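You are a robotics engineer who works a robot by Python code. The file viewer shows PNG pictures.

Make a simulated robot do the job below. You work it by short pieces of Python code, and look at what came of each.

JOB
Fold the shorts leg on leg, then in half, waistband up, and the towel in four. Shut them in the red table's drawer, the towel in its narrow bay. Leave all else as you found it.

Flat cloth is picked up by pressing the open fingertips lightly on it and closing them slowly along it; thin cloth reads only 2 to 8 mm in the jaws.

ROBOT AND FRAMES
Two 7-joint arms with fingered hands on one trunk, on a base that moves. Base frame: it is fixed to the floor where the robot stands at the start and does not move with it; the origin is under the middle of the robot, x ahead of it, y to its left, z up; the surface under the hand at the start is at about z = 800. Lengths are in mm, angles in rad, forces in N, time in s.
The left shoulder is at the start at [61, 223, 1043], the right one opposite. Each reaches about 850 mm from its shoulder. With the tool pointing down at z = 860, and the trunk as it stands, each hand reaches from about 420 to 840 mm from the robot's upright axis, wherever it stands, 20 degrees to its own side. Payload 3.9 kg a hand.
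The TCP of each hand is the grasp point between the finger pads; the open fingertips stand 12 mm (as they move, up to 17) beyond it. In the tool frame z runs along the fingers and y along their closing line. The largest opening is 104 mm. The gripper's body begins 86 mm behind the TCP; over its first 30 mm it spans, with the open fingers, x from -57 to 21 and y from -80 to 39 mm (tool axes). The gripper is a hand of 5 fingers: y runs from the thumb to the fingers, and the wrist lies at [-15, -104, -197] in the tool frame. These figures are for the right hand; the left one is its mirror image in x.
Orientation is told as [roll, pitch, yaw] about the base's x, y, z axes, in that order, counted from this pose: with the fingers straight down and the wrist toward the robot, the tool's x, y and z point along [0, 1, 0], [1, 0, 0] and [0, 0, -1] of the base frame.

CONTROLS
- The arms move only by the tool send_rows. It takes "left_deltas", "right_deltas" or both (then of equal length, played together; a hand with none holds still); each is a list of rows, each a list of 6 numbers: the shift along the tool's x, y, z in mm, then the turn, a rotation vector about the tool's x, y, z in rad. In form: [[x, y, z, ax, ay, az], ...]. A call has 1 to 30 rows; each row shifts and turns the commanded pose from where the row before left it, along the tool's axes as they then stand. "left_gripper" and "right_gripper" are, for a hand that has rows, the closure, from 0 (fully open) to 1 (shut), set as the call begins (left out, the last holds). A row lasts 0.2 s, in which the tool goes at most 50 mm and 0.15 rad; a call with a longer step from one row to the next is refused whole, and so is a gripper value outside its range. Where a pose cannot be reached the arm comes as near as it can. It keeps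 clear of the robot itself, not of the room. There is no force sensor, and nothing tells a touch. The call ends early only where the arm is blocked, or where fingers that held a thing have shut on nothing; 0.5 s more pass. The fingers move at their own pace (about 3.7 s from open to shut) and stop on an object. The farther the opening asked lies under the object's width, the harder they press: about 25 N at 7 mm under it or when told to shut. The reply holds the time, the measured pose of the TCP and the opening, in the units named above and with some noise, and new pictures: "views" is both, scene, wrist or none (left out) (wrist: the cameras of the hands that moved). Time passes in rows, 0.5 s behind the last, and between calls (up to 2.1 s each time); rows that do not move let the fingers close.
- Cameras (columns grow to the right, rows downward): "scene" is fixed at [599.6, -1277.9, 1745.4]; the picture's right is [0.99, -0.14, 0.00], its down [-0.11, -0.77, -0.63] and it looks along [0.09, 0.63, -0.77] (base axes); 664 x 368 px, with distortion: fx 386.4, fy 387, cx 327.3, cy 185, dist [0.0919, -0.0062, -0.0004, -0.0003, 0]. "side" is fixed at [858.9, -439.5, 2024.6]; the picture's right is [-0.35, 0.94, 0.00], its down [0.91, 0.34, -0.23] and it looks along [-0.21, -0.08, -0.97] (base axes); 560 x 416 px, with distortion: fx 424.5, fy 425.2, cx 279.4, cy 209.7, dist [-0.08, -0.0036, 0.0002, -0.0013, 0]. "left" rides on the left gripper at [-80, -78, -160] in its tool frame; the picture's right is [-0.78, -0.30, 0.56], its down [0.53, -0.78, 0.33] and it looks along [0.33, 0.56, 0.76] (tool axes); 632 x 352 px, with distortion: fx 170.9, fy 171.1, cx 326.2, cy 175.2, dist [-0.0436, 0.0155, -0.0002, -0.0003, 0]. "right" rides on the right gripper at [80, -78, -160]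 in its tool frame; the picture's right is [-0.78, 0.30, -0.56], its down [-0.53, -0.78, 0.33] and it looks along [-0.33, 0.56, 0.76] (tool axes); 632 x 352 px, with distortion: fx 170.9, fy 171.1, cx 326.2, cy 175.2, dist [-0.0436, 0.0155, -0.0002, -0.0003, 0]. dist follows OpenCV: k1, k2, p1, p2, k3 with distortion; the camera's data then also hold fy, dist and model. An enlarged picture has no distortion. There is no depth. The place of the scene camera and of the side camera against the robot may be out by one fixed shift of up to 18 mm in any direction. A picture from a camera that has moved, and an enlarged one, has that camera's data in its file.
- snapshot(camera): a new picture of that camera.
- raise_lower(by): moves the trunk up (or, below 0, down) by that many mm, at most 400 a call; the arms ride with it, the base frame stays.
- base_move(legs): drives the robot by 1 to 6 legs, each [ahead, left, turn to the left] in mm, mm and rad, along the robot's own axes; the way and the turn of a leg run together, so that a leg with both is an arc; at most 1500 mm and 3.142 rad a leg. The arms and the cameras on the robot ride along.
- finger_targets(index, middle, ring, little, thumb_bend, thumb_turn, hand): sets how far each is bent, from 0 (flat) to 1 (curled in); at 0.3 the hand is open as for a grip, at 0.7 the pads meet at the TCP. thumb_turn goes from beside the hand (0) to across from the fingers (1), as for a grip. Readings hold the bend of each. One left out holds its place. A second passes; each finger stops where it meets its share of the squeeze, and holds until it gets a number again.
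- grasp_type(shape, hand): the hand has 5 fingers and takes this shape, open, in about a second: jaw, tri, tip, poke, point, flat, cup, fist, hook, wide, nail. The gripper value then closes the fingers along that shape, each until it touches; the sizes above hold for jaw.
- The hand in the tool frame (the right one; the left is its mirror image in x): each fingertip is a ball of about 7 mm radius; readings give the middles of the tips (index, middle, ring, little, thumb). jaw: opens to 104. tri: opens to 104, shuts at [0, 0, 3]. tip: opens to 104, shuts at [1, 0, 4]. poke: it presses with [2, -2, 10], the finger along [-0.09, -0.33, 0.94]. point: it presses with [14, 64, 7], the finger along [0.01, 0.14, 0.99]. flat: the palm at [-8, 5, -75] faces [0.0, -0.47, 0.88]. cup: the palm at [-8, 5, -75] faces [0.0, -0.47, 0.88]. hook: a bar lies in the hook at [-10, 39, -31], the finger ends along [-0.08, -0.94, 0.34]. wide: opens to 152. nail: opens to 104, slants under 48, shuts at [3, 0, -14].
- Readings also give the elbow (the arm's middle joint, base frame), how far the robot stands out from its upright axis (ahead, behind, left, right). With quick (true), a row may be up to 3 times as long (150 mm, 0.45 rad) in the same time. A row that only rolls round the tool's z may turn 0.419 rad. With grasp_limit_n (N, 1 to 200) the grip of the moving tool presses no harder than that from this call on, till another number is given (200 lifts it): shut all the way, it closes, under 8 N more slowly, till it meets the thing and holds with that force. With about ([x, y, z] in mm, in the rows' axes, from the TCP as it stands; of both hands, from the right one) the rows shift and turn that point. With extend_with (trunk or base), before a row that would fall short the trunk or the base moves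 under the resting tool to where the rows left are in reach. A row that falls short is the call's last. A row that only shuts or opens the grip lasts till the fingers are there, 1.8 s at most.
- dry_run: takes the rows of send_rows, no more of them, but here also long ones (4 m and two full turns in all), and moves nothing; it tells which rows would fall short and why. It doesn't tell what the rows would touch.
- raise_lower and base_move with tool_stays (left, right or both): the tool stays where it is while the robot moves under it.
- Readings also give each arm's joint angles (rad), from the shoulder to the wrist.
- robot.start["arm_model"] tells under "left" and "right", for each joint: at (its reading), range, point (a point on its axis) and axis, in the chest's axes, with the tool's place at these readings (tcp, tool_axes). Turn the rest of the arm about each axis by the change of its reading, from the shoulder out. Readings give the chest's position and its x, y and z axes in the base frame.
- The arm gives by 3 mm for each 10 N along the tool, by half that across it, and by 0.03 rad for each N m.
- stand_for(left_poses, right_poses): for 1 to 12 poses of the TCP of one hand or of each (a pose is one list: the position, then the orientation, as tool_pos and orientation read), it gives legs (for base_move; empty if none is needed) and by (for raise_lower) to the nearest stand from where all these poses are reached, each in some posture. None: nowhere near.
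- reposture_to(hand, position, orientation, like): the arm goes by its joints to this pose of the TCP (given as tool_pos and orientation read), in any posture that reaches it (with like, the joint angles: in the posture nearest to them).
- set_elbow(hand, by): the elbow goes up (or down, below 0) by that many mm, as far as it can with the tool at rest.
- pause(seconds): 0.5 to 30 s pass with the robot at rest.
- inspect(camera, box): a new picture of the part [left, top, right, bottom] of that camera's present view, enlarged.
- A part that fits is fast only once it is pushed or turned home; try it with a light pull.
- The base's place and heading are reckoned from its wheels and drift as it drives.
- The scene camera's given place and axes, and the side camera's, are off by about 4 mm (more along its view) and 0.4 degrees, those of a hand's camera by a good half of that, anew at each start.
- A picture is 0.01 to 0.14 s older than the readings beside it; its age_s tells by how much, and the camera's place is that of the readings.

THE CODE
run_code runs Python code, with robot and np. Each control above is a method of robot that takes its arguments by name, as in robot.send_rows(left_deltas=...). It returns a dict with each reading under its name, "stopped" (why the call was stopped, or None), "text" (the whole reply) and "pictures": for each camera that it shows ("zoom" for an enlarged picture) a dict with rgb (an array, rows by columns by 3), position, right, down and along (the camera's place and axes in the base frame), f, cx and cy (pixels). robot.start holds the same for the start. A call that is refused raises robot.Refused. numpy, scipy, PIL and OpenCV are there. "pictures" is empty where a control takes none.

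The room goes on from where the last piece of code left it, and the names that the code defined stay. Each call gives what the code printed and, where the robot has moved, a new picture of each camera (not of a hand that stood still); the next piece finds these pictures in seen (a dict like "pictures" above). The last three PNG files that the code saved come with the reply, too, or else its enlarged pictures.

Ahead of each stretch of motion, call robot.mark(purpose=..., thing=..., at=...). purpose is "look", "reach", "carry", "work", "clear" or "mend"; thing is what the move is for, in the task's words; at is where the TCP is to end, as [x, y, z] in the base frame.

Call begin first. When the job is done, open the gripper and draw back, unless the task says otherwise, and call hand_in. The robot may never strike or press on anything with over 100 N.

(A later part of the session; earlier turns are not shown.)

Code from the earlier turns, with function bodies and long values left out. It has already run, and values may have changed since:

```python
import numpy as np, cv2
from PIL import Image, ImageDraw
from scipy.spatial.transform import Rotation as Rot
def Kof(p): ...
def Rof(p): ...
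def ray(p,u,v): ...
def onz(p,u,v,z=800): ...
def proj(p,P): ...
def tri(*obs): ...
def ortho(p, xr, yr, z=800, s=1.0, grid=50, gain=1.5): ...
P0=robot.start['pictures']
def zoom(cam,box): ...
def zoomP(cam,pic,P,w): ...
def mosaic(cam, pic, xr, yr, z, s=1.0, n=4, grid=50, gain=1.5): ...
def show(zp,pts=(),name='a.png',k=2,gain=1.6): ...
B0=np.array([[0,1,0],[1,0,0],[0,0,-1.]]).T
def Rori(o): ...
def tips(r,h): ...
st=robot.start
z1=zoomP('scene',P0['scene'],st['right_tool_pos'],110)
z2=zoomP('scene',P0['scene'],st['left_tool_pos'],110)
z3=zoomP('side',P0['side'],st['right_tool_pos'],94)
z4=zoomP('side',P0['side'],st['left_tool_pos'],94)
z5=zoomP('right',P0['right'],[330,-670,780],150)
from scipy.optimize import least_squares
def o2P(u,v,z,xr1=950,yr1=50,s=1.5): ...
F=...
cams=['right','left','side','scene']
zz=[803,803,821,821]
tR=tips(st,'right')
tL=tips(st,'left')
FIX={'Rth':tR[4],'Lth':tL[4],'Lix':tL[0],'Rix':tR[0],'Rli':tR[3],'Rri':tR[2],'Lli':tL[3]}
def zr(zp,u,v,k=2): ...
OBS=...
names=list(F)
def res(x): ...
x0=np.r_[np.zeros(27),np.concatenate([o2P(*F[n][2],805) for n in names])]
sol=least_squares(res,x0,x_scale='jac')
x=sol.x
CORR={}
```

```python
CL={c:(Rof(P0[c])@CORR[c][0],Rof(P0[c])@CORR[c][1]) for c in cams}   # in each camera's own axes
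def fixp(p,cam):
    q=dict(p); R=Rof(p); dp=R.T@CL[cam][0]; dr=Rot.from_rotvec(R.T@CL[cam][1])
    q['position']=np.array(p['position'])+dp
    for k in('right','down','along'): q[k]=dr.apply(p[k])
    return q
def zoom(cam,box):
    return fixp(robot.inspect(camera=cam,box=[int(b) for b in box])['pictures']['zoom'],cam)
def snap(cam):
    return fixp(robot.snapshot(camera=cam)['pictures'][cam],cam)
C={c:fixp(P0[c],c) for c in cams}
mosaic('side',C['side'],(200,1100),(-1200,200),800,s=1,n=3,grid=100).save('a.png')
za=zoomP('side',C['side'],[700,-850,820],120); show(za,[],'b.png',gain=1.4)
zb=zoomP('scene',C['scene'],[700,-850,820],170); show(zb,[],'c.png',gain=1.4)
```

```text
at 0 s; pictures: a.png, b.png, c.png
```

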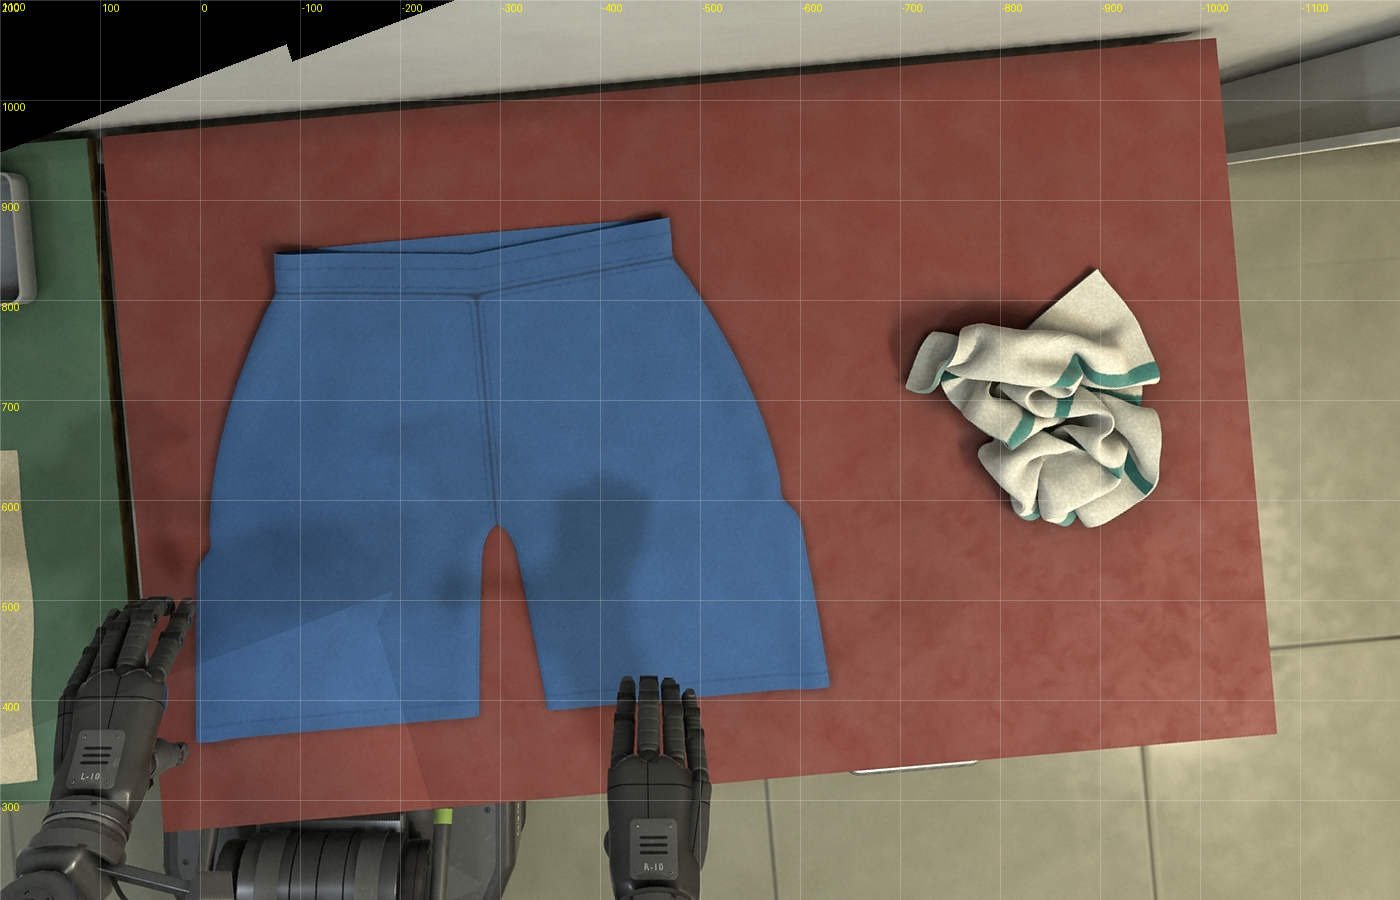

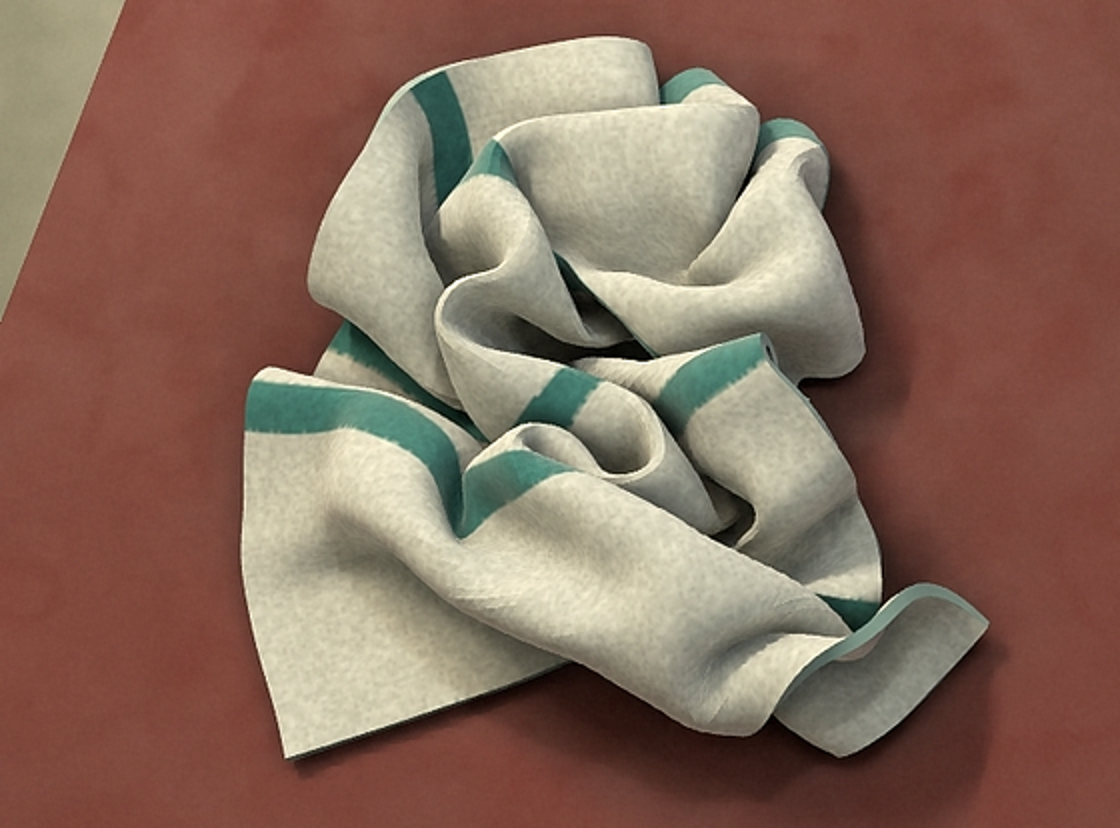

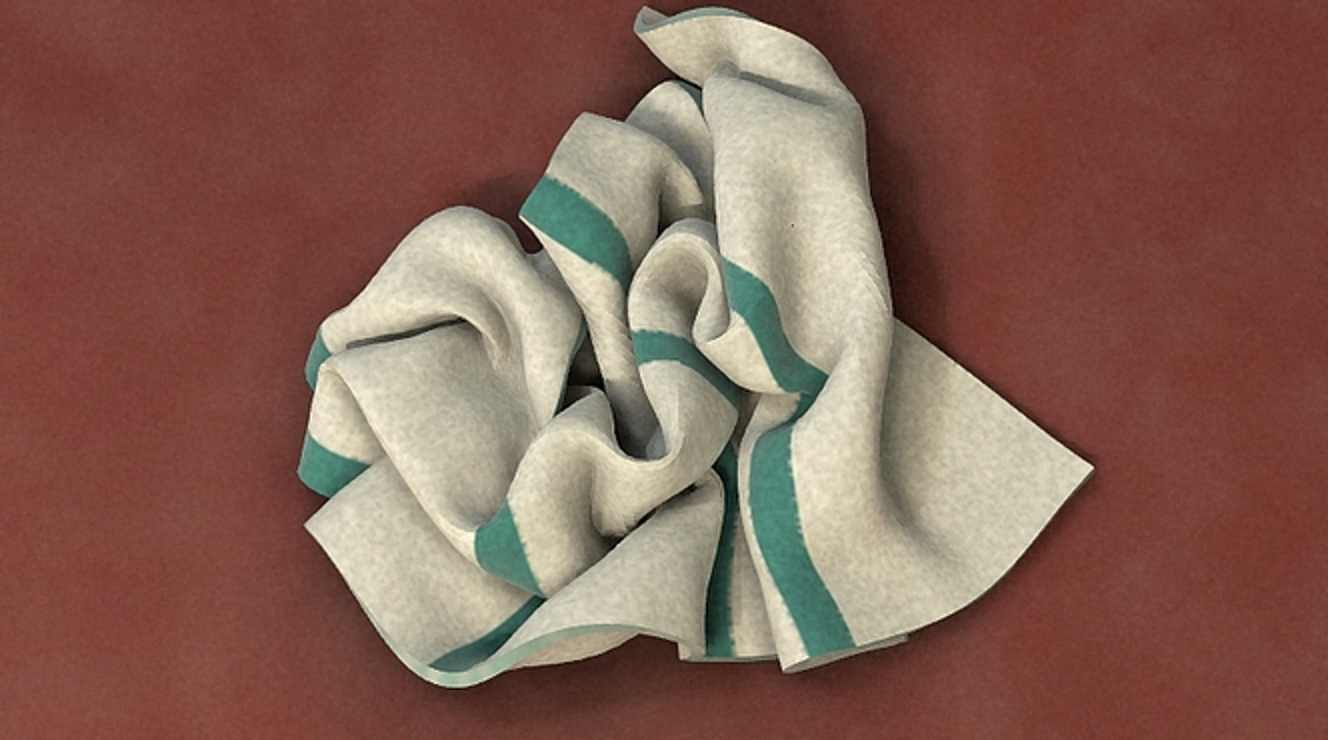

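```python
zc=zoom('scene',[0,0,330,260]); show(zc,[[0,0,z] for z in range(0,1300,100)]+[[150,0,z] for z in range(600,1300,100)]+[st['right_elbow']],'a.png',gain=2.2)
zd=zoom('side',[300,0,560,220]); show(zd,[[0,0,z] for z in range(0,1300,100)]+[st['right_elbow']],'b.png',gain=2.2)
ze=zoomP('scene',C['scene'],[310,-715,740],110); show(ze,[],'c.png',gain=1.6)
```

```text
at 0 s; pictures: a.png, b.png, c.png
```

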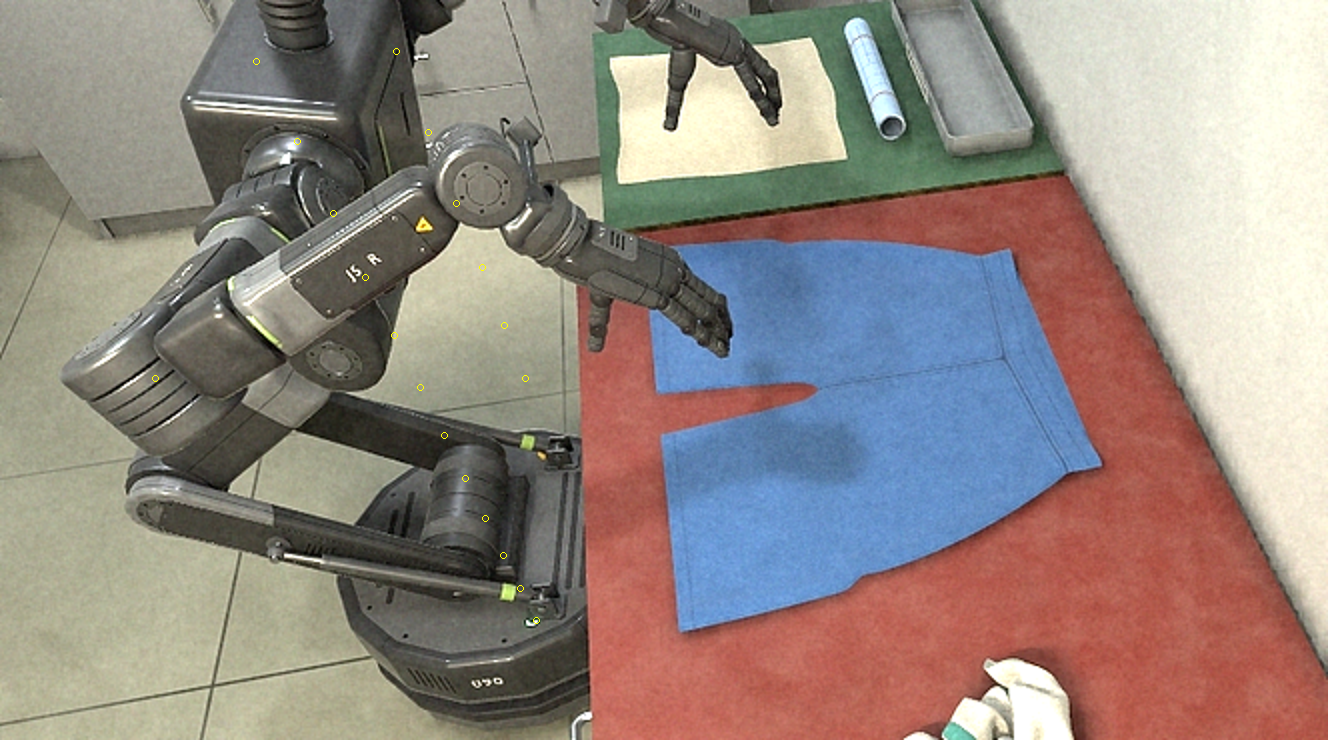

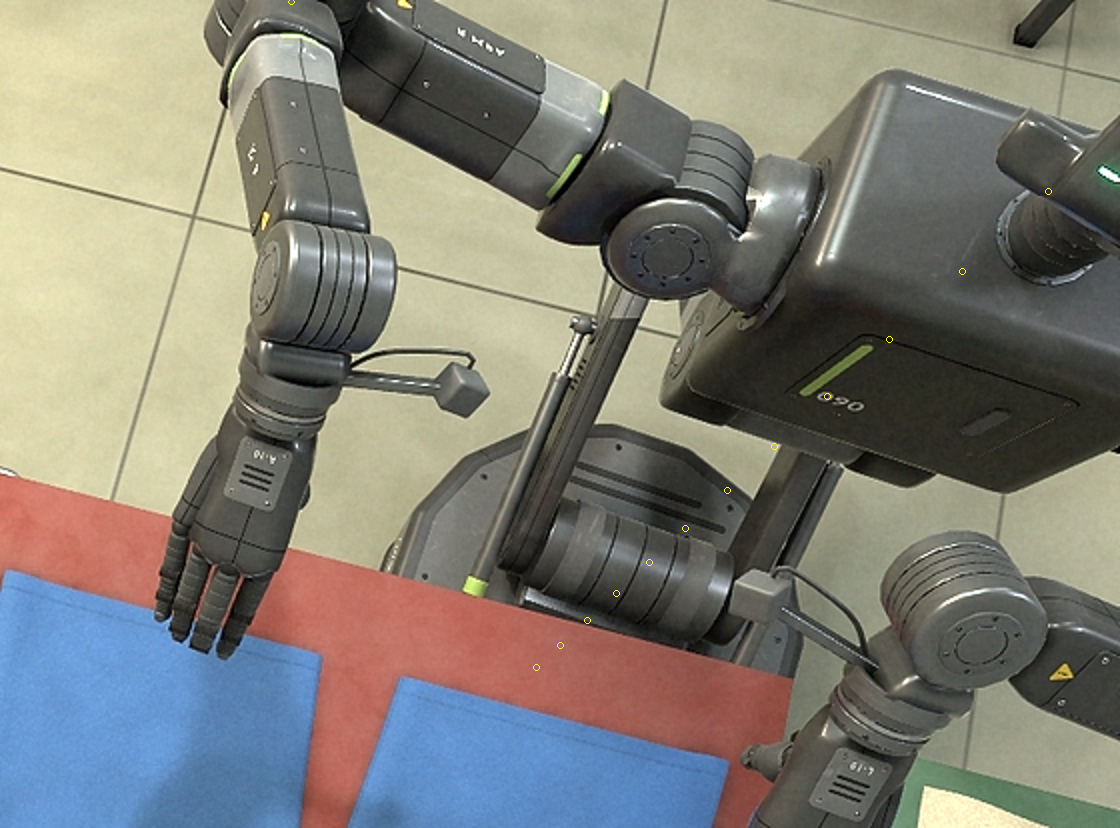

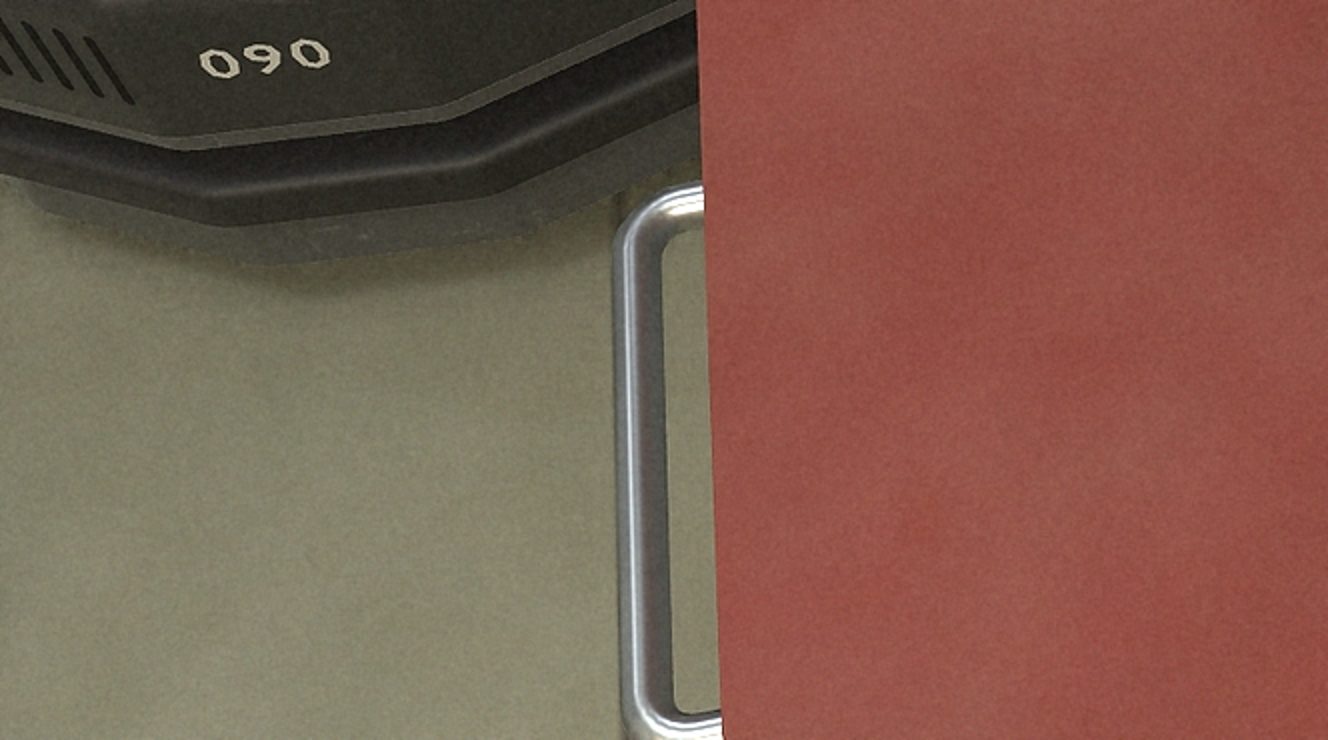

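```python
def k2(u,v,k=2): return ((u+.5)/k-.5,(v+.5)/k-.5)
z5c=fixp(z5,'right')
print(tri((z5c,*k2(506,440)),(ze,*k2(642,215))), tri((z5c,*k2(815,480)),(ze,*k2(650,722))))
AM=robot.start['arm_model']
def fk_chest(h,q):
    m=AM[h]; R=np.eye(3); t=np.zeros(3); pts=[]; axs=[]
    for i in range(7):
        p=R@np.array(m['point'][i])+t; a=R@np.array(m['axis'][i]); a/=np.linalg.norm(a)
        pts.append(p); axs.append(a)
        Ri=Rot.from_rotvec(a*(q[i]-m['at'][i])).as_matrix()
        R=Ri@R; t=Ri@(t-p)+p
    return R@np.array(m['tcp'])+t, R@np.array(m['tool_axes']).T, np.array(pts), np.array(axs)
def Rz(a): return Rot.from_euler('z',a).as_matrix()
def chest_of(r): return np.array(r['chest position'],float),np.array(r['chest axes'],float).T
def chest_at(stand,r=None,dz=0):
    r=r or st; c,R=chest_of(r); x,y,h=r['robot x, y, heading']
    D=Rz(stand[2]-h); return D@(c-[x,y,0])+[stand[0],stand[1],dz],D@R
def fk(h,q,ch):
    p,R,pts,ax=fk_chest(h,q); c,Rc=ch
    return Rc@p+c,Rc@R,pts@Rc.T+c,ax@Rc.T
def ik(h,p,R,ch,q0,it=60):
    q=np.array(q0,float); lim=np.array(AM[h]['range']); mid=lim.mean(1); hw=(lim[:,1]-lim[:,0])/2
    for k in range(it):
        pp,RR,pts,ax=fk(h,q,ch)
        e=np.r_[(p-pp)/300,Rot.from_matrix(R@RR.T).as_rotvec()]
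        J=np.r_[np.cross(ax,pp-pts).T/300,ax.T]
        Ji=J.T@np.linalg.inv(J@J.T+1e-3*np.eye(6))
        g=-((q-mid)/hw)**5*0.15
        dq=Ji@e+(np.eye(7)-Ji@J)@g*(k<it-8)
        n=np.abs(dq).max()
        if n>.3: dq*=.3/n
        q=np.clip(q+dq,lim[:,0]+.02,lim[:,1]-.02)
        if n<2e-3: break
    pp,RR,pts,ax=fk(h,q,ch)
    return q,np.linalg.norm(p-pp),np.linalg.norm(Rot.from_matrix(R@RR.T).as_rotvec())
def caps(h,q,ch):
    p,R,pts,ax=fk(h,q,ch); sx=1 if h=='right' else -1
    T=lambda v:p+R@(np.array(v,float)*[sx,1,1])
    return [(pts[1],pts[3],55),(pts[3],pts[5],48),(pts[5],T([-15,-15,-75]),45),(T([-15,-15,-75]),T([-15,0,-5]),38),(T([80,-78,-160]),T([20,-80,-160]),25)]
def segd(a,b,c,d):
    t=np.linspace(0,1,12)[:,None]; A=a+(b-a)*t; Bq=c+(d-c)*t
    return np.linalg.norm(A[:,None]-Bq[None],axis=2).min()
def clear(ql,qr,ch):
    return min(segd(a,b,c,d)-r1-r2 for a,b,r1 in caps('left',ql,ch) for c,d,r2 in caps('right',qr,ch))
ch=chest_of(st)
for h in('left','right'):
    p,R,pts,ax=fk(h,st[h+'_joint angles'],ch); print(p,pts[1],pts[3],pts[5],np.linalg.norm(pts[3]-pts[1]),np.linalg.norm(pts[5]-pts[3]))
# what stands the robot itself proposes
print(robot.stand_for(left_poses=[[845,-450,815,0,0,-0.6]],right_poses=[[440,-605,815,0,0,0.0]])['text'])
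print(robot.stand_for(left_poses=[[845,-450,815,0,0,-0.6],[815,-100,815,0,0,-0.6]],right_poses=[[440,-605,815,0,0,0.0],[385,-20,815,0,0,1.2]])['text'])
print(robot.dry_run(left_deltas=[[0,450,207,0,0,0]])['text'])
```

```text
(array([ 298.7, -665.1,  728.4]), [1.0, 1.0]) (array([ 310.4, -795.3,  726.1]), [0.9, 0.9])
[ 498.9  -58.5 1023.5] [  60.7  223.  1043. ] [ 365.6  252.5 1160.9] [ 394.7  -43.2 1220.7] 328.196020524008 303.0592062879514
[ 433.5 -432.1 1024.3] [  60.6 -223.1 1043.1] [  59.6 -542.  1120.6] [ 329.  -446.9 1221.5] 328.19273842092497 303.01347426213295
legs: [[150.0, -375.0, 0.0], [0.0, 0.0, -0.524]]
by: 0.0
legs: None
by: None
left hand would fall short: row 1 (row 1: the arm is stretched; short by 239.0 mm and 0.0 rad; no clear posture reaches the last pose from here; it does with the base 300.0 mm ahead and 0.0 to the left; with extend_with the robot looks for a place from which the rows are in reach)
left fingertips at the last pose, as now bent (base frame): [[1007.0, -65.0, 813.0], [1008.0, -48.0, 812.0], [1009.0, -31.0, 816.0], [1006.0, -16.0, 835.0], [890.0, -59.0, 814.0]]
at 0 s; pictures: scene, side
```

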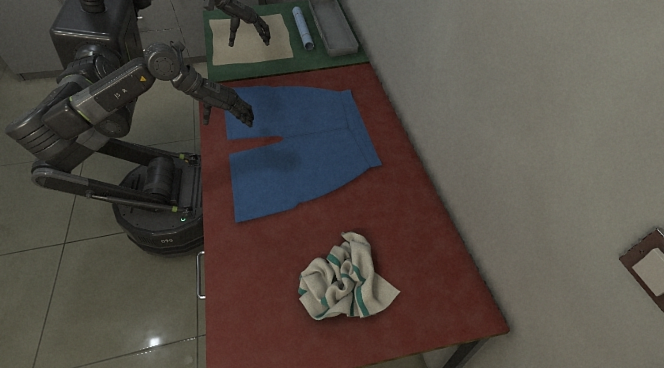

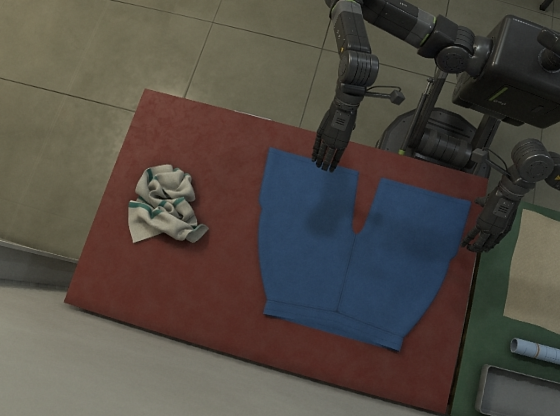

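```python
TH=np.radians(5.0); TO=np.array([268.,37.,800]); TU=np.array([np.cos(TH),np.sin(TH),0]); TV=np.array([-np.sin(TH),np.cos(TH),0])
def T2W(u,v,z=800): return TO+u*TU+v*TV+[0,0,z-800]
def W2T(P): d=np.array(P,float)-TO; return np.array([d@TU,d@TV,P[2]])
zf=zoom('scene',[410,305,520,368]); show(zf,[T2W(699,-1118,z) for z in (800,700,600)]+[T2W(660,-1080,z) for z in (700,600,500)],'a.png',gain=2.2)
zg=zoom('left',[300,200,480,352]); show(zg,[],'b.png',gain=2.2)
zh=zoom('scene',[170,40,390,110]); show(zh,[T2W(0,0),T2W(699,0)],'c.png',gain=2.2)
print(W2T([304,-730,727]))
```

```text
[ -31.  -767.2  727. ]
at 0 s; pictures: a.png, b.png, c.png
```

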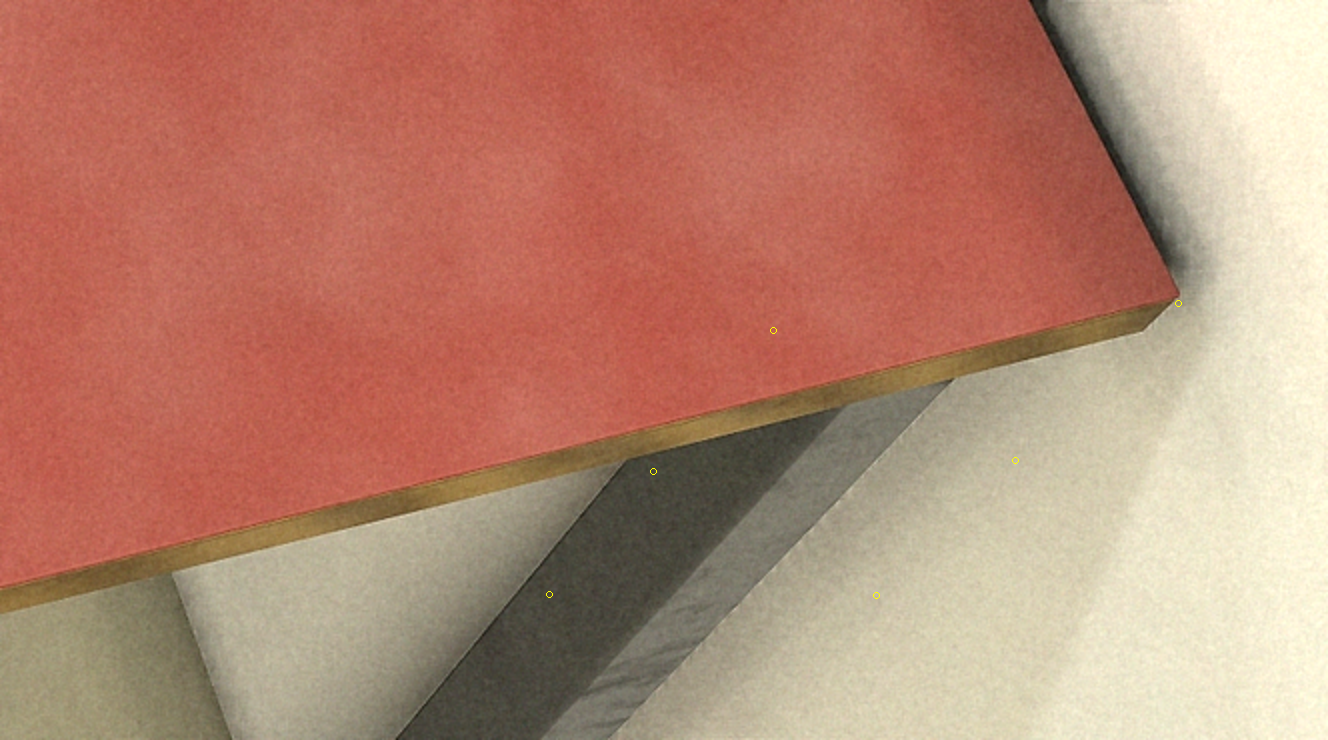

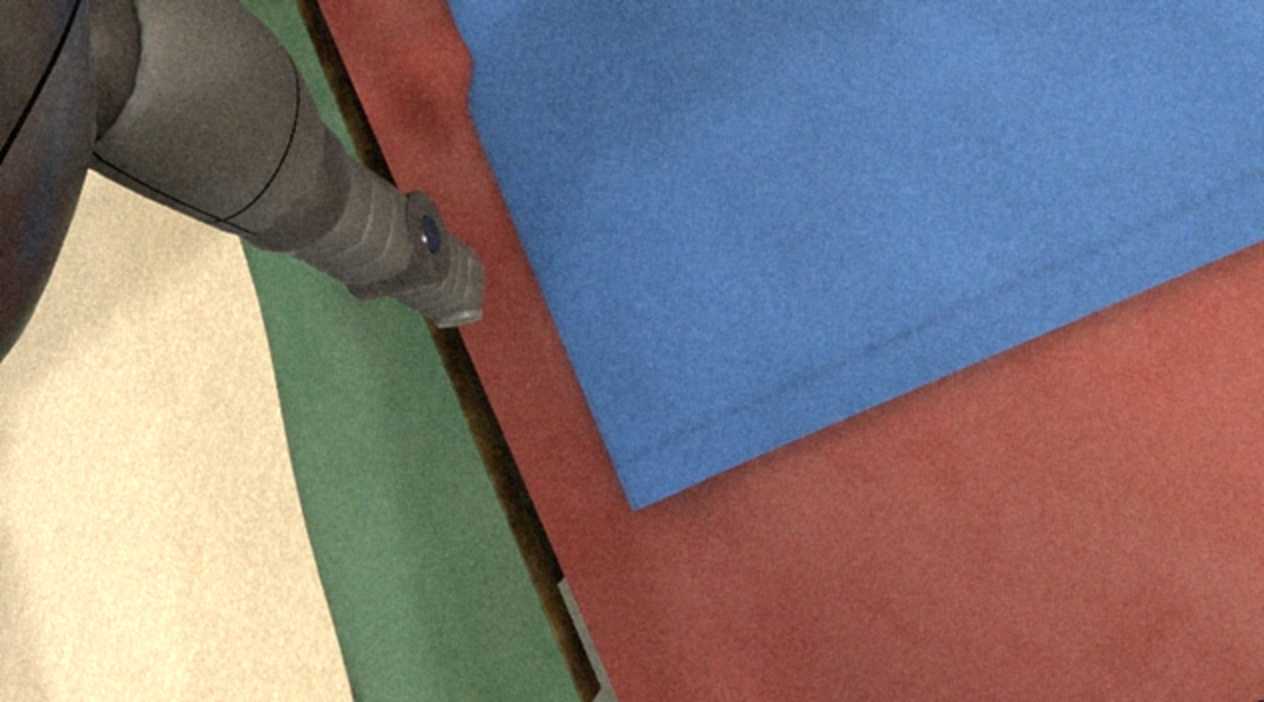

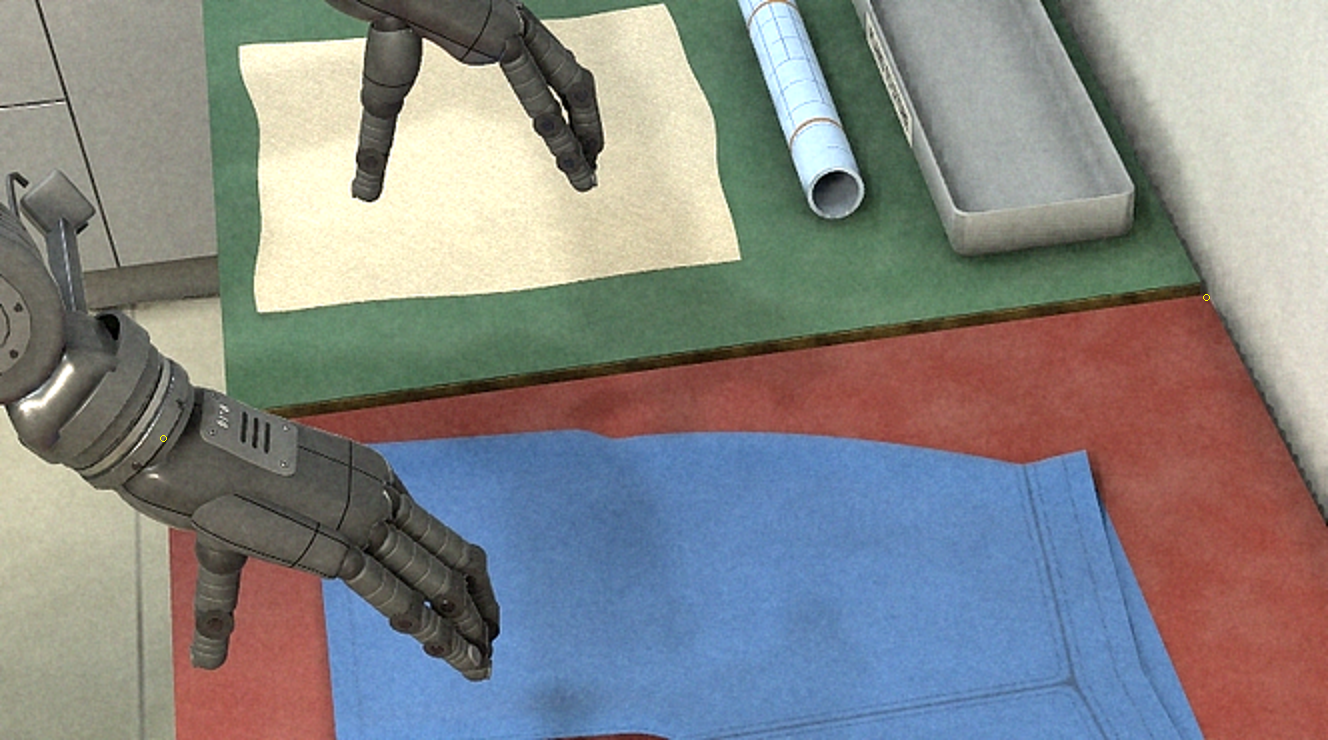

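```python
print('hip',tri((zd,*k2(681,350)),(zc,*k2(335,360))))
print('chest top front right',tri((zd,*k2(828,258)),(zc,*k2(352,103))))
SA=np.radians(4.82); SO=np.array([389.8,-313.4,800]); SU=np.array([np.cos(SA),np.sin(SA),0]); SV=np.array([-np.sin(SA),np.cos(SA),0])
def S2W(u,v,z): return SO+u*SU+v*SV+[0,0,z-800]
def W2S(P): d=np.array(P,float)-SO; return np.array([d@SU,d@SV,P[2]])
def Ry(yaw,pitch=0,roll=0):  # yaw in deg; pitch>0 = fingers lean ahead (wrist back); roll about closing axis
    return Rz(np.radians(yaw))@Rot.from_euler('y',-pitch,degrees=True).as_matrix()@Rot.from_euler('x',roll,degrees=True).as_matrix()@B0
QL=np.array(st['left_joint angles']); QR=np.array(st['right_joint angles'])
def test(stand,pl,Rl,pr,Rr,ql=None,qr=None,dz=0):
    ch=chest_at(stand,dz=dz)
    a=ik('left',pl,Rl,ch,QL if ql is None else ql); b=ik('right',pr,Rr,ch,QR if qr is None else qr)
    el=[fk(h,q,ch)[2] for h,q in(('left',a[0]),('right',b[0]))]
    return dict(err=np.array([a[1],a[2]*100,b[1],b[2]*100]),clear=round(clear(a[0],b[0],ch)),ext=[round(np.linalg.norm(e[5]-e[1])) for e in el],el=[e[3].round() for e in el],ql=a[0].round(2),qr=b[0].round(2))
def standT(u,v,hd): p=T2W(u,v); return [p[0],p[1],np.radians(hd)]
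for u,v,hd in [(-210,-480,-20),(-210,-540,-20),(-210,-500,-30),(-200,-560,-10),(-230,-520,-30)]:
    print((u,v,hd),np.array(standT(u,v,hd)),test(standT(u,v,hd),S2W(440,-165,815),Ry(-70),S2W(40,-275,815),Ry(85)))
for u,v,hd in [(-230,-250,-20),(-210,-280,-20),(-250,-200,-20),(-210,-280,-30),(-230,-250,-30)]:
    print((u,v,hd),np.array(standT(u,v,hd)),test(standT(u,v,hd),S2W(440,160,825),Ry(-85),S2W(40,275,825),Ry(95)))
```

```text
hip (array([ -21.9, -127.5,  771.4]), [3.2, 3.2])
chest top front right (array([ 132. , -140.9, 1123.8]), [5.3, 5.3])
(-210, -480, -20) [ 100.6 -459.5   -0.3] {'err': array([ 0. ,  0. , 20. ,  6.1]), 'clear': 291, 'ext': [589, 377], 'el': [array([ 553., -198.,  987.]), array([ 281., -939., 1108.])], 'ql': array([ 1.5,  0.6, -1.1,  0.9,  1.6, -1.2, -0.7]), 'qr': array([-1.1,  2.5,  1.2,  2. ,  2.1, -0.7, -0.7])}
(-210, -540, -20) [ 105.9 -519.2   -0.3] {'err': array([ 0. ,  0. , 76.7, 19.3]), 'clear': 307, 'ext': [580, 370], 'el': [array([ 545., -214.,  987.]), array([ 286., -998., 1110.])], 'ql': array([ 1.5,  0.8, -1.1,  0.9,  1.7, -1.2, -0.8]), 'qr': array([-1.1,  2.5,  1.2,  2. ,  1.9, -0.7, -0.4])}
(-210, -500, -30) [ 102.4 -479.4   -0.5] {'err': array([  0. ,   0. , 118.1,  28.6]), 'clear': 336, 'ext': [552, 399], 'el': [array([ 564., -177.,  993.]), array([ 197., -982., 1110.])], 'ql': array([ 1.4,  1. , -1.1,  1.1,  1.7, -1.1, -0.7]), 'qr': array([-1.1,  2.5,  1.3,  1.9,  2.1, -0.7, -0.7])}
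(-200, -560, -10) [ 117.6 -538.3   -0.2] {'err': array([ 0. ,  0. , 18.1,  6. ]), 'clear': 265, 'ext': [603, 330], 'el': [array([ 532., -247.,  990.]), array([ 376., -979., 1118.])], 'ql': array([ 1.5,  0.5, -1.1,  0.7,  1.7, -1.2, -0.9]), 'qr': array([-1.1,  2.5,  1.1,  2.2,  1.7, -0.6, -0.2])}
(-230, -520, -30) [  84.2 -501.1   -0.5] {'err': array([  0. ,   0. , 149.6,  35.1]), 'clear': 336, 'ext': [570, 409], 'el': [array([ 549., -205.,  993.]), array([  179., -1004.,  1110.])], 'ql': array([ 1.4,  1. , -1.1,  1. ,  1.8, -1.2, -0.8]), 'qr': array([-1.1,  2.5,  1.3,  1.9,  2.1, -0.7, -0.7])}
(-230, -250, -20) [  60.7 -232.1   -0.3] {'err': array([  0. ,   0. , 352.4,  91.4]), 'clear': 269, 'ext': [625, 359], 'el': [array([ 519.,   14., 1012.]), array([ 201., -698., 1202.])], 'ql': array([ 1.6,  0.6, -1. ,  0.4,  1.7, -1.5, -1.4]), 'qr': array([-0.8,  2.5,  1. ,  2.1,  1. ,  0. ,  0.9])}
(-210, -280, -20) [  83.2 -260.2   -0.3] {'err': array([  0. ,   0. , 377.1,  97.1]), 'clear': 288, 'ext': [605, 341], 'el': [array([524.,  45., 999.]), array([ 214., -723., 1216.])], 'ql': array([ 1.5,  0.8, -1.1,  0.7,  1.8, -1.4, -1.2]), 'qr': array([-0.7,  2.5,  1. ,  2.1,  2.5,  0.1, -0.5])}
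(-250, -200, -20) [  36.4 -184.    -0.3] {'err': array([ 20. ,   0.9, 304. ,  67.4]), 'clear': 277, 'ext': [627, 394], 'el': [array([ 499.,   30., 1018.]), array([ 217., -662., 1112.])], 'ql': array([ 1.6,  0.5, -1.1,  0.3,  1.8, -1.4, -1.3]), 'qr': array([-1.1,  2.5,  1.4,  1.9,  1.7, -0.6, -0.1])}
(-210, -280, -30) [  83.2 -260.2   -0.5] {'err': array([  0. ,   0. , 420.2, 105.3]), 'clear': 277, 'ext': [577, 329], 'el': [array([ 530.,   72., 1001.]), array([ 126., -734., 1225.])], 'ql': array([ 1.4,  1.1, -1.1,  1. ,  1.9, -1.4, -1.2]), 'qr': array([-0.7,  2.5,  1.1,  2.2,  2.5,  0.1, -0.5])}
(-230, -250, -30) [  60.7 -232.1   -0.5] {'err': array([  0. ,   0. , 384. ,  91.8]), 'clear': 290, 'ext': [596, 361], 'el': [array([ 527.,   61., 1000.]), array([ 145., -729., 1146.])], 'ql': array([ 1.5,  1. , -1.1,  0.8,  1.9, -1.4, -1.2]), 'qr': array([-1. ,  2.5,  1.3,  2. ,  1.6, -0.3,  0.2])}
at 0 s; pictures: none, as the robot has not moved
```

```python
rng=np.random.default_rng(0)
def ikall(h,p,R,ch,n=14):
    lim=np.array(AM[h]['range']); out=[]
    for i in range(n):
        q0=np.array([rng.uniform(0.3,2.4),rng.uniform(0.1,1.4),rng.uniform(-1.8,1.8),rng.uniform(.8,2),rng.uniform(-2,2),rng.uniform(-1.5,1.5),rng.uniform(-1.5,1.5)])
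        q,e,a=ik(h,p,R,ch,q0,it=50)
        if e<2 and a<.02:
            m=np.min(np.minimum(q-lim[:,0],lim[:,1]-q)); out.append((round(m,2),q.round(2),fk(h,q,ch)[2][3].round()))
    return sorted(out,key=lambda t:-t[0])
np.set_printoptions(precision=2,suppress=True,linewidth=160)
for stand,p,R in [(standT(-200,-500,-15),S2W(40,-275,815),Ry(85)),(standT(-230,-250,-20),S2W(40,275,825),Ry(95))]:
    for o in ikall('right',p,R,chest_at(stand)): print(o)
    print()
```

```text
(np.float64(0.4), array([ 1.22,  0.59, -1.07,  2.11,  1.51, -1.34, -0.38]), array([ 310., -932.,  909.]))
(np.float64(0.4), array([ 1.22,  0.59, -1.07,  2.11,  1.51, -1.34, -0.38]), array([ 310., -932.,  909.]))
(np.float64(0.24), array([ 1.3 ,  0.62, -1.16,  2.11, -1.59,  1.26,  2.77]), array([ 312., -941.,  930.]))
(np.float64(0.24), array([ 1.26,  0.61, -1.12,  2.11, -1.61,  1.29,  2.76]), array([ 311., -938.,  921.]))
(np.float64(0.09), array([ 2.42,  0.34, -2.48,  2.11, -0.18,  0.31,  1.79]), array([ 335., -866., 1225.]))

(np.float64(0.03), array([ 1.48, -0.37, -1.42,  1.42,  1.45, -1.15, -0.28]), array([ 360., -428.,  966.]))
(np.float64(0.03), array([ 1.49, -0.37, -1.43,  1.42,  1.46, -1.14, -0.28]), array([ 361., -429.,  969.]))
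(np.float64(0.02), array([ 1.44, -0.38, -1.39,  1.42,  1.41, -1.19, -0.29]), array([ 357., -425.,  955.]))
(np.float64(0.02), array([ 1.46, -0.38, -1.4 ,  1.42, -1.71,  1.17,  2.86]), array([ 358., -426.,  961.]))
at 0 s; pictures: none, as the robot has not moved
```

```python
QR2=np.array([1.3,0.5,-1.15,1.9,1.5,-1.3,-0.4]); QL2=np.array([1.5,0.6,-1.1,0.9,1.6,-1.2,-0.7])
def marg(h,q):
    lim=np.array(AM[h]['range']); return round(float(np.min(np.minimum(q-lim[:,0],lim[:,1]-q))),2)
def tshow(tag,t): print(tag,'err',t['err'].round(0),'clr',t['clear'],'ext',t['ext'],'m',marg('left',t['ql']),marg('right',t['qr']),'el',t['el'][0],t['el'][1])
for u,v,hd in [(-190,-460,-15),(-190,-500,-15),(-190,-520,-10),(-190,-460,-20),(-190,-420,-20),(-190,-540,-5)]:
    tshow((u,v,hd),test(standT(u,v,hd),S2W(440,-165,815),Ry(-70),S2W(40,-275,815),Ry(85),QL2,QR2))
for u,v,hd in [(-230,-230,-20),(-230,-230,-10),(-210,-270,-10),(-210,-270,-15),(-250,-180,-20),(-250,-180,-30),(-190,-300,-5),(-190,-300,-10)]:
  for yl,yr in[(-80,90),(-65,70)]:
    tshow((u,v,hd,yl,yr),test(standT(u,v,hd),S2W(440,160,825),Ry(yl),S2W(40,275,825),Ry(yr),QL2,QR2))
```

```text
(-190, -460, -15) err [0. 0. 0. 0.] clr 283 ext [593, 341] m 0.8 0.38 el [ 557. -191.  983.] [ 287. -928.  938.]
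(-190, -500, -15) err [0. 0. 0. 0.] clr 283 ext [584, 337] m 0.81 0.36 el [ 554. -198.  980.] [ 318. -946.  935.]
(-190, -520, -10) err [0. 0. 0. 0.] clr 275 ext [599, 317] m 0.74 0.29 el [ 541. -223.  984.] [ 346. -960.  934.]
(-190, -460, -20) err [0. 0. 0. 0.] clr 283 ext [574, 360] m 0.84 0.45 el [ 568. -173.  979.] [ 277. -920.  937.]
(-190, -420, -20) err [0. 0. 0. 0.] clr 283 ext [585, 369] m 0.85 0.49 el [ 571. -168.  981.] [ 249. -897.  941.]
(-190, -540, -5) err [0. 0. 0. 0.] clr 254 ext [615, 298] m 0.55 0.22 el [ 529. -256.  993.] [ 375. -970.  934.]
(-230, -230, -20, -80, 90) err [0. 0. 0. 0.] clr 28 ext [617, 484] m 0.52 0.1 el [ 514.   43. 1000.] [ 362. -434.  978.]
(-230, -230, -20, -65, 70) err [0. 0. 0. 0.] clr 24 ext [590, 457] m 0.78 0.12 el [501.  85. 988.] [ 363. -439.  983.]
(-230, -230, -10, -80, 90) err [23.  1.  0.  0.] clr 27 ext [627, 453] m 0.32 0.28 el [ 485.   24. 1013.] [ 400. -438.  968.]
(-230, -230, -10, -65, 70) err [0. 0. 0. 0.] clr 24 ext [625, 427] m 0.37 0.29 el [ 485.   28. 1009.] [ 402. -438.  977.]
(-210, -270, -10, -80, 90) err [0. 0. 0. 0.] clr 5 ext [629, 463] m 0.26 0.17 el [ 508.   -3. 1018.] [ 423. -440.  976.]
(-210, -270, -10, -65, 70) err [0. 0. 0. 0.] clr 9 ext [602, 440] m 0.71 0.17 el [492.  59. 991.] [ 424. -438.  985.]
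(-210, -270, -15, -80, 90) err [0. 0. 0. 0.] clr 18 ext [612, 477] m 0.59 0.09 el [514.  41. 997.] [ 404. -440.  980.]
(-210, -270, -15, -65, 70) err [0. 0. 0. 0.] clr 4 ext [585, 453] m 0.77 0.08 el [499.  79. 986.] [ 405. -440.  987.]
(-250, -180, -20, -80, 90) err [14.  1.  0.  0.] clr 40 ext [627, 477] m 0.32 0.22 el [ 497.   37. 1012.] [ 334. -426.  970.]
(-250, -180, -20, -65, 70) err [0. 0. 0. 0.] clr 52 ext [616, 447] m 0.54 0.25 el [494.  66. 998.] [ 334. -434.  974.]
(-250, -180, -30, -80, 90) err [0. 0. 0. 0.] clr 44 ext [610, 507] m 0.62 0.04 el [520.  67. 996.] [ 298. -414.  980.]
(-250, -180, -30, -65, 70) err [0. 0. 0. 0.] clr 41 ext [583, 476] m 0.81 0.07 el [509. 105. 988.] [ 297. -427.  982.]
(-190, -300, -5, -80, 90) err [0. 0. 0. 0.] clr -2 ext [627, 455] m 0.33 0.17 el [ 509.   -3. 1013.] [ 461. -438.  978.]
(-190, -300, -5, -65, 70) err [0. 0. 0. 0.] clr -4 ext [600, 435] m 0.73 0.15 el [491.  53. 990.] [ 462. -431.  989.]
(-190, -300, -10, -80, 90) err [0. 0. 0. 0.] clr 10 ext [609, 469] m 0.58 0.09 el [514.  37. 996.] [ 442. -440.  981.]
(-190, -300, -10, -65, 70) err [0. 0. 0. 0.] clr -9 ext [581, 448] m 0.75 0.07 el [497.  73. 984.] [ 442. -435.  990.]
at 0 s; pictures: none, as the robot has not moved
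```

```python
for u,v,hd in [(-190,-560,20),(-190,-600,25),(-190,-640,25),(-200,-640,30),(-200,-680,30),(-180,-620,20),(-200,-580,30)]:
    tshow((u,v,hd),test(standT(u,v,hd),S2W(40,-275,815),Ry(-80),S2W(445,-168,815),Ry(85),QR2,QL2))
print()
for u,v,hd in [(-190,-320,25),(-190,-300,20),(-190,-350,25),(-190,-350,30),(-180,-330,20),(-200,-380,30),(-200,-300,30)]:
    tshow((u,v,hd),test(standT(u,v,hd),S2W(40,275,825),Ry(-85),S2W(445,165,825),Ry(90),QR2,QL2))
```

```text
(-190, -560, 20) err [0. 0. 0. 0.] clr 75 ext [385, 620] m 0.49 0.48 el [ 399. -187.  945.] [ 581. -682.  997.]
(-190, -600, 25) err [0. 0. 0. 0.] clr 100 ext [384, 610] m 0.52 0.62 el [ 366. -196.  943.] [ 600. -713.  989.]
(-190, -640, 25) err [0. 0. 0. 0.] clr 110 ext [368, 621] m 0.48 0.45 el [ 347. -204.  937.] [ 597. -710.  999.]
(-200, -640, 30) err [0. 0. 0. 0.] clr 112 ext [396, 612] m 0.54 0.59 el [ 322. -213.  941.] [ 605. -722.  991.]
(-200, -680, 30) err [0. 0. 0. 0.] clr 118 ext [386, 625] m 0.55 0.38 el [ 301. -225.  937.] [ 598. -712. 1004.]
(-180, -620, 20) err [0. 0. 0. 0.] clr 101 ext [348, 625] m 0.41 0.38 el [ 384. -193.  936.] [ 589. -697. 1004.]
(-200, -580, 30) err [0. 0. 0. 0.] clr 91 ext [418, 597] m 0.37 0.75 el [ 346. -201.  950.] [ 604. -718.  984.]

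(-190, -320, 25) err [0. 0. 3. 0.] clr 266 ext [372, 631] m 0.5 0.04 el [167. 234. 955.] [ 551. -333. 1038.]
(-190, -300, 20) err [ 0.  0. 20.  1.] clr 287 ext [347, 627] m 0.4 0.33 el [184. 256. 953.] [ 549. -367. 1011.]
(-190, -350, 25) err [ 0.  0. 17.  1.] clr 289 ext [381, 627] m 0.54 0.32 el [152. 210. 960.] [ 561. -384. 1012.]
(-190, -350, 30) err [0. 0. 0. 0.] clr 301 ext [401, 626] m 0.6 0.36 el [147. 202. 960.] [ 578. -378. 1010.]
(-180, -330, 20) err [ 0.  0. 20.  1.] clr 287 ext [346, 627] m 0.4 0.32 el [168. 236. 957.] [ 556. -380. 1012.]
(-200, -380, 30) err [ 0.  0. 19.  1.] clr 289 ext [422, 627] m 0.57 0.32 el [134. 174. 965.] [ 565. -392. 1012.]
(-200, -300, 30) err [0. 0. 0. 0.] clr 292 ext [397, 620] m 0.6 0.48 el [168. 235. 953.] [ 575. -372. 1002.]
at 0 s; pictures: none, as the robot has not moved
```

```python
print(Ry(85,0,15)[:,2],Ry(85,0,-15)[:,2])
for u,v,hd in [(-180,-440,25),(-180,-460,30),(-180,-480,25),(-180,-480,30),(-180,-500,25),(-180,-520,25),(-190,-520,30),(-180,-460,20),(-180,-500,20)]:
    tshow(('S',u,v,hd),test(standT(u,v,hd),S2W(40,-278,815),Ry(-80),S2W(440,-170,815),Ry(85,0,10),QR2,QL2))
    tshow(('E',u,v,hd),test(standT(u,v,hd),S2W(40,275,825),Ry(-85),S2W(440,165,825),Ry(70,0,20),QR2,QL2))
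```

```text
[-0.26  0.02 -0.97] [ 0.26 -0.02 -0.97]
('S', -180, -440, 25) err [0. 0. 0. 0.] clr 14 ext [469, 610] m 0.04 0.51 el [ 407. -185.  970.] [ 593. -644.  990.]
('E', -180, -440, 25) err [ 0.  0. 54.  1.] clr 290 ext [413, 627] m 0.52 0.32 el [120. 135. 976.] [ 565. -445. 1000.]
('S', -180, -460, 30) err [0. 0. 0. 0.] clr 24 ext [469, 595] m 0.02 0.55 el [ 388. -188.  969.] [ 604. -672.  983.]
('E', -180, -460, 30) err [ 0.  0. 44.  1.] clr 297 ext [443, 627] m 0.49 0.32 el [115. 109. 979.] [ 579. -446. 1001.]
('S', -180, -480, 25) err [0. 0. 0. 0.] clr 35 ext [442, 610] m 0.16 0.54 el [ 407. -186.  963.] [ 600. -662.  989.]
('E', -180, -480, 25) err [ 0.  0. 75.  1.] clr 280 ext [436, 627] m 0.47 0.32 el [113.  97. 984.] [ 560. -469.  997.]
('S', -180, -480, 30) err [0. 0. 0. 0.] clr 37 ext [456, 595] m 0.08 0.57 el [ 387. -189.  966.] [ 608. -681.  982.]
('E', -180, -480, 30) err [ 0.  0. 54.  1.] clr 292 ext [454, 627] m 0.46 0.32 el [113.  91. 983.] [ 576. -458. 1000.]
('S', -180, -500, 25) err [0. 0. 0. 0.] clr 46 ext [430, 612] m 0.22 0.56 el [ 405. -187.  960.] [ 602. -669.  989.]
('E', -180, -500, 25) err [ 0.  0. 87.  1.] clr 276 ext [449, 627] m 0.45 0.32 el [111.  78. 987.] [ 557. -481.  995.]
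('S', -180, -520, 25) err [0. 0. 0. 0.] clr 56 ext [418, 613] m 0.28 0.57 el [ 401. -188.  956.] [ 605. -675.  990.]
('E', -180, -520, 25) err [ 0.  0. 98.  1.] clr 272 ext [462, 627] m 0.42 0.32 el [111.  59. 991.] [ 554. -494.  993.]
('S', -190, -520, 30) err [0. 0. 0. 0.] clr 53 ext [441, 607] m 0.19 0.58 el [ 372. -193.  961.] [ 608. -681.  986.]
('E', -190, -520, 30) err [ 0.  0. 86.  1.] clr 277 ext [487, 627] m 0.4 0.32 el [112.  51. 991.] [ 561. -485.  996.]
('S', -180, -460, 20) err [0. 0. 0. 0.] clr 16 ext [441, 627] m 0.18 0.34 el [ 427. -183.  964.] [ 586. -619. 1004.]
('E', -180, -460, 20) err [ 0.  0. 79.  4.] clr 275 ext [407, 626] m 0.51 0.32 el [116. 120. 981.] [ 549. -473.  995.]
('S', -180, -500, 20) err [0. 0. 0. 0.] clr 35 ext [414, 629] m 0.3 0.28 el [ 424. -185.  956.] [ 588. -629. 1008.]
('E', -180, -500, 20) err [ 0.  0. 93.  7.] clr 270 ext [433, 625] m 0.46 0.28 el [111.  82. 989.] [ 545. -500.  993.]
at 0 s; pictures: none, as the robot has not moved
```

```python
for u,v,hd in [(-180,-480,25),(-180,-500,25),(-190,-520,25),(-190,-540,25),(-190,-520,30),(-190,-500,20),(-190,-530,20),(-200,-520,20)]:
    tshow(('S',u,v,hd),test(standT(u,v,hd),S2W(40,-278,815),Ry(-80),S2W(440,-170,815),Ry(85,0,-10),QR2,QL2))
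    tshow(('E',u,v,hd),test(standT(u,v,hd),S2W(40,275,825),Ry(-85),S2W(440,165,825),Ry(72,0,-18),QR2,QL2))
```

```text
('S', -180, -480, 25) err [0. 0. 0. 0.] clr 60 ext [442, 543] m 0.16 0.87 el [ 407. -186.  963.] [ 580. -737.  974.]
('E', -180, -480, 25) err [0. 0. 1. 0.] clr 216 ext [436, 631] m 0.47 0.16 el [113.  97. 984.] [ 523. -412. 1026.]
('S', -180, -500, 25) err [0. 0. 0. 0.] clr 75 ext [430, 545] m 0.22 0.88 el [ 405. -187.  960.] [ 586. -744.  973.]
('E', -180, -500, 25) err [ 0.  0. 21.  0.] clr 208 ext [449, 627] m 0.45 0.22 el [111.  78. 987.] [ 535. -445. 1017.]
('S', -190, -520, 25) err [0. 0. 0. 0.] clr 83 ext [426, 557] m 0.28 0.88 el [ 392. -189.  957.] [ 584. -742.  975.]
('E', -190, -520, 25) err [ 0.  0. 44.  1.] clr 201 ext [469, 631] m 0.42 0.02 el [111.  57. 991.] [ 492. -428. 1022.]
('S', -190, -540, 25) err [0. 0. 0. 0.] clr 92 ext [414, 560] m 0.34 0.89 el [ 387. -191.  953.] [ 589. -748.  975.]
('E', -190, -540, 25) err [ 0.  0. 50.  1.] clr 201 ext [483, 631] m 0.39 0.06 el [112.  38. 994.] [ 494. -449. 1020.]
('S', -190, -520, 30) err [0. 0. 0. 0.] clr 81 ext [441, 540] m 0.19 0.89 el [ 372. -193.  961.] [ 592. -752.  975.]
('E', -190, -520, 30) err [ 0.  0. 18.  0.] clr 209 ext [487, 631] m 0.4 0.06 el [112.  51. 991.] [ 510. -418. 1027.]
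('S', -190, -500, 20) err [0. 0. 0. 0.] clr 72 ext [422, 573] m 0.3 0.85 el [ 414. -186.  956.] [ 569. -723.  977.]
('E', -190, -500, 20) err [ 0.  0. 56.  2.] clr 206 ext [440, 627] m 0.46 0.16 el [111.  81. 989.] [ 514. -465. 1010.]
('S', -190, -530, 20) err [0. 0. 0. 0.] clr 86 ext [404, 577] m 0.39 0.87 el [ 409. -188.  951.] [ 576. -732.  978.]
('E', -190, -530, 20) err [ 0.  0. 86.  5.] clr 222 ext [460, 627] m 0.41 0.15 el [111.  52. 994.] [ 515. -494. 1006.]
('S', -200, -520, 20) err [0. 0. 0. 0.] clr 76 ext [418, 585] m 0.36 0.85 el [ 401. -189.  953.] [ 566. -719.  979.]
('E', -200, -520, 20) err [ 0.  0. 82.  4.] clr 215 ext [461, 631] m 0.42 0.02 el [111.  60. 992.] [ 476. -452. 1014.]
at 0 s; pictures: none, as the robot has not moved
```

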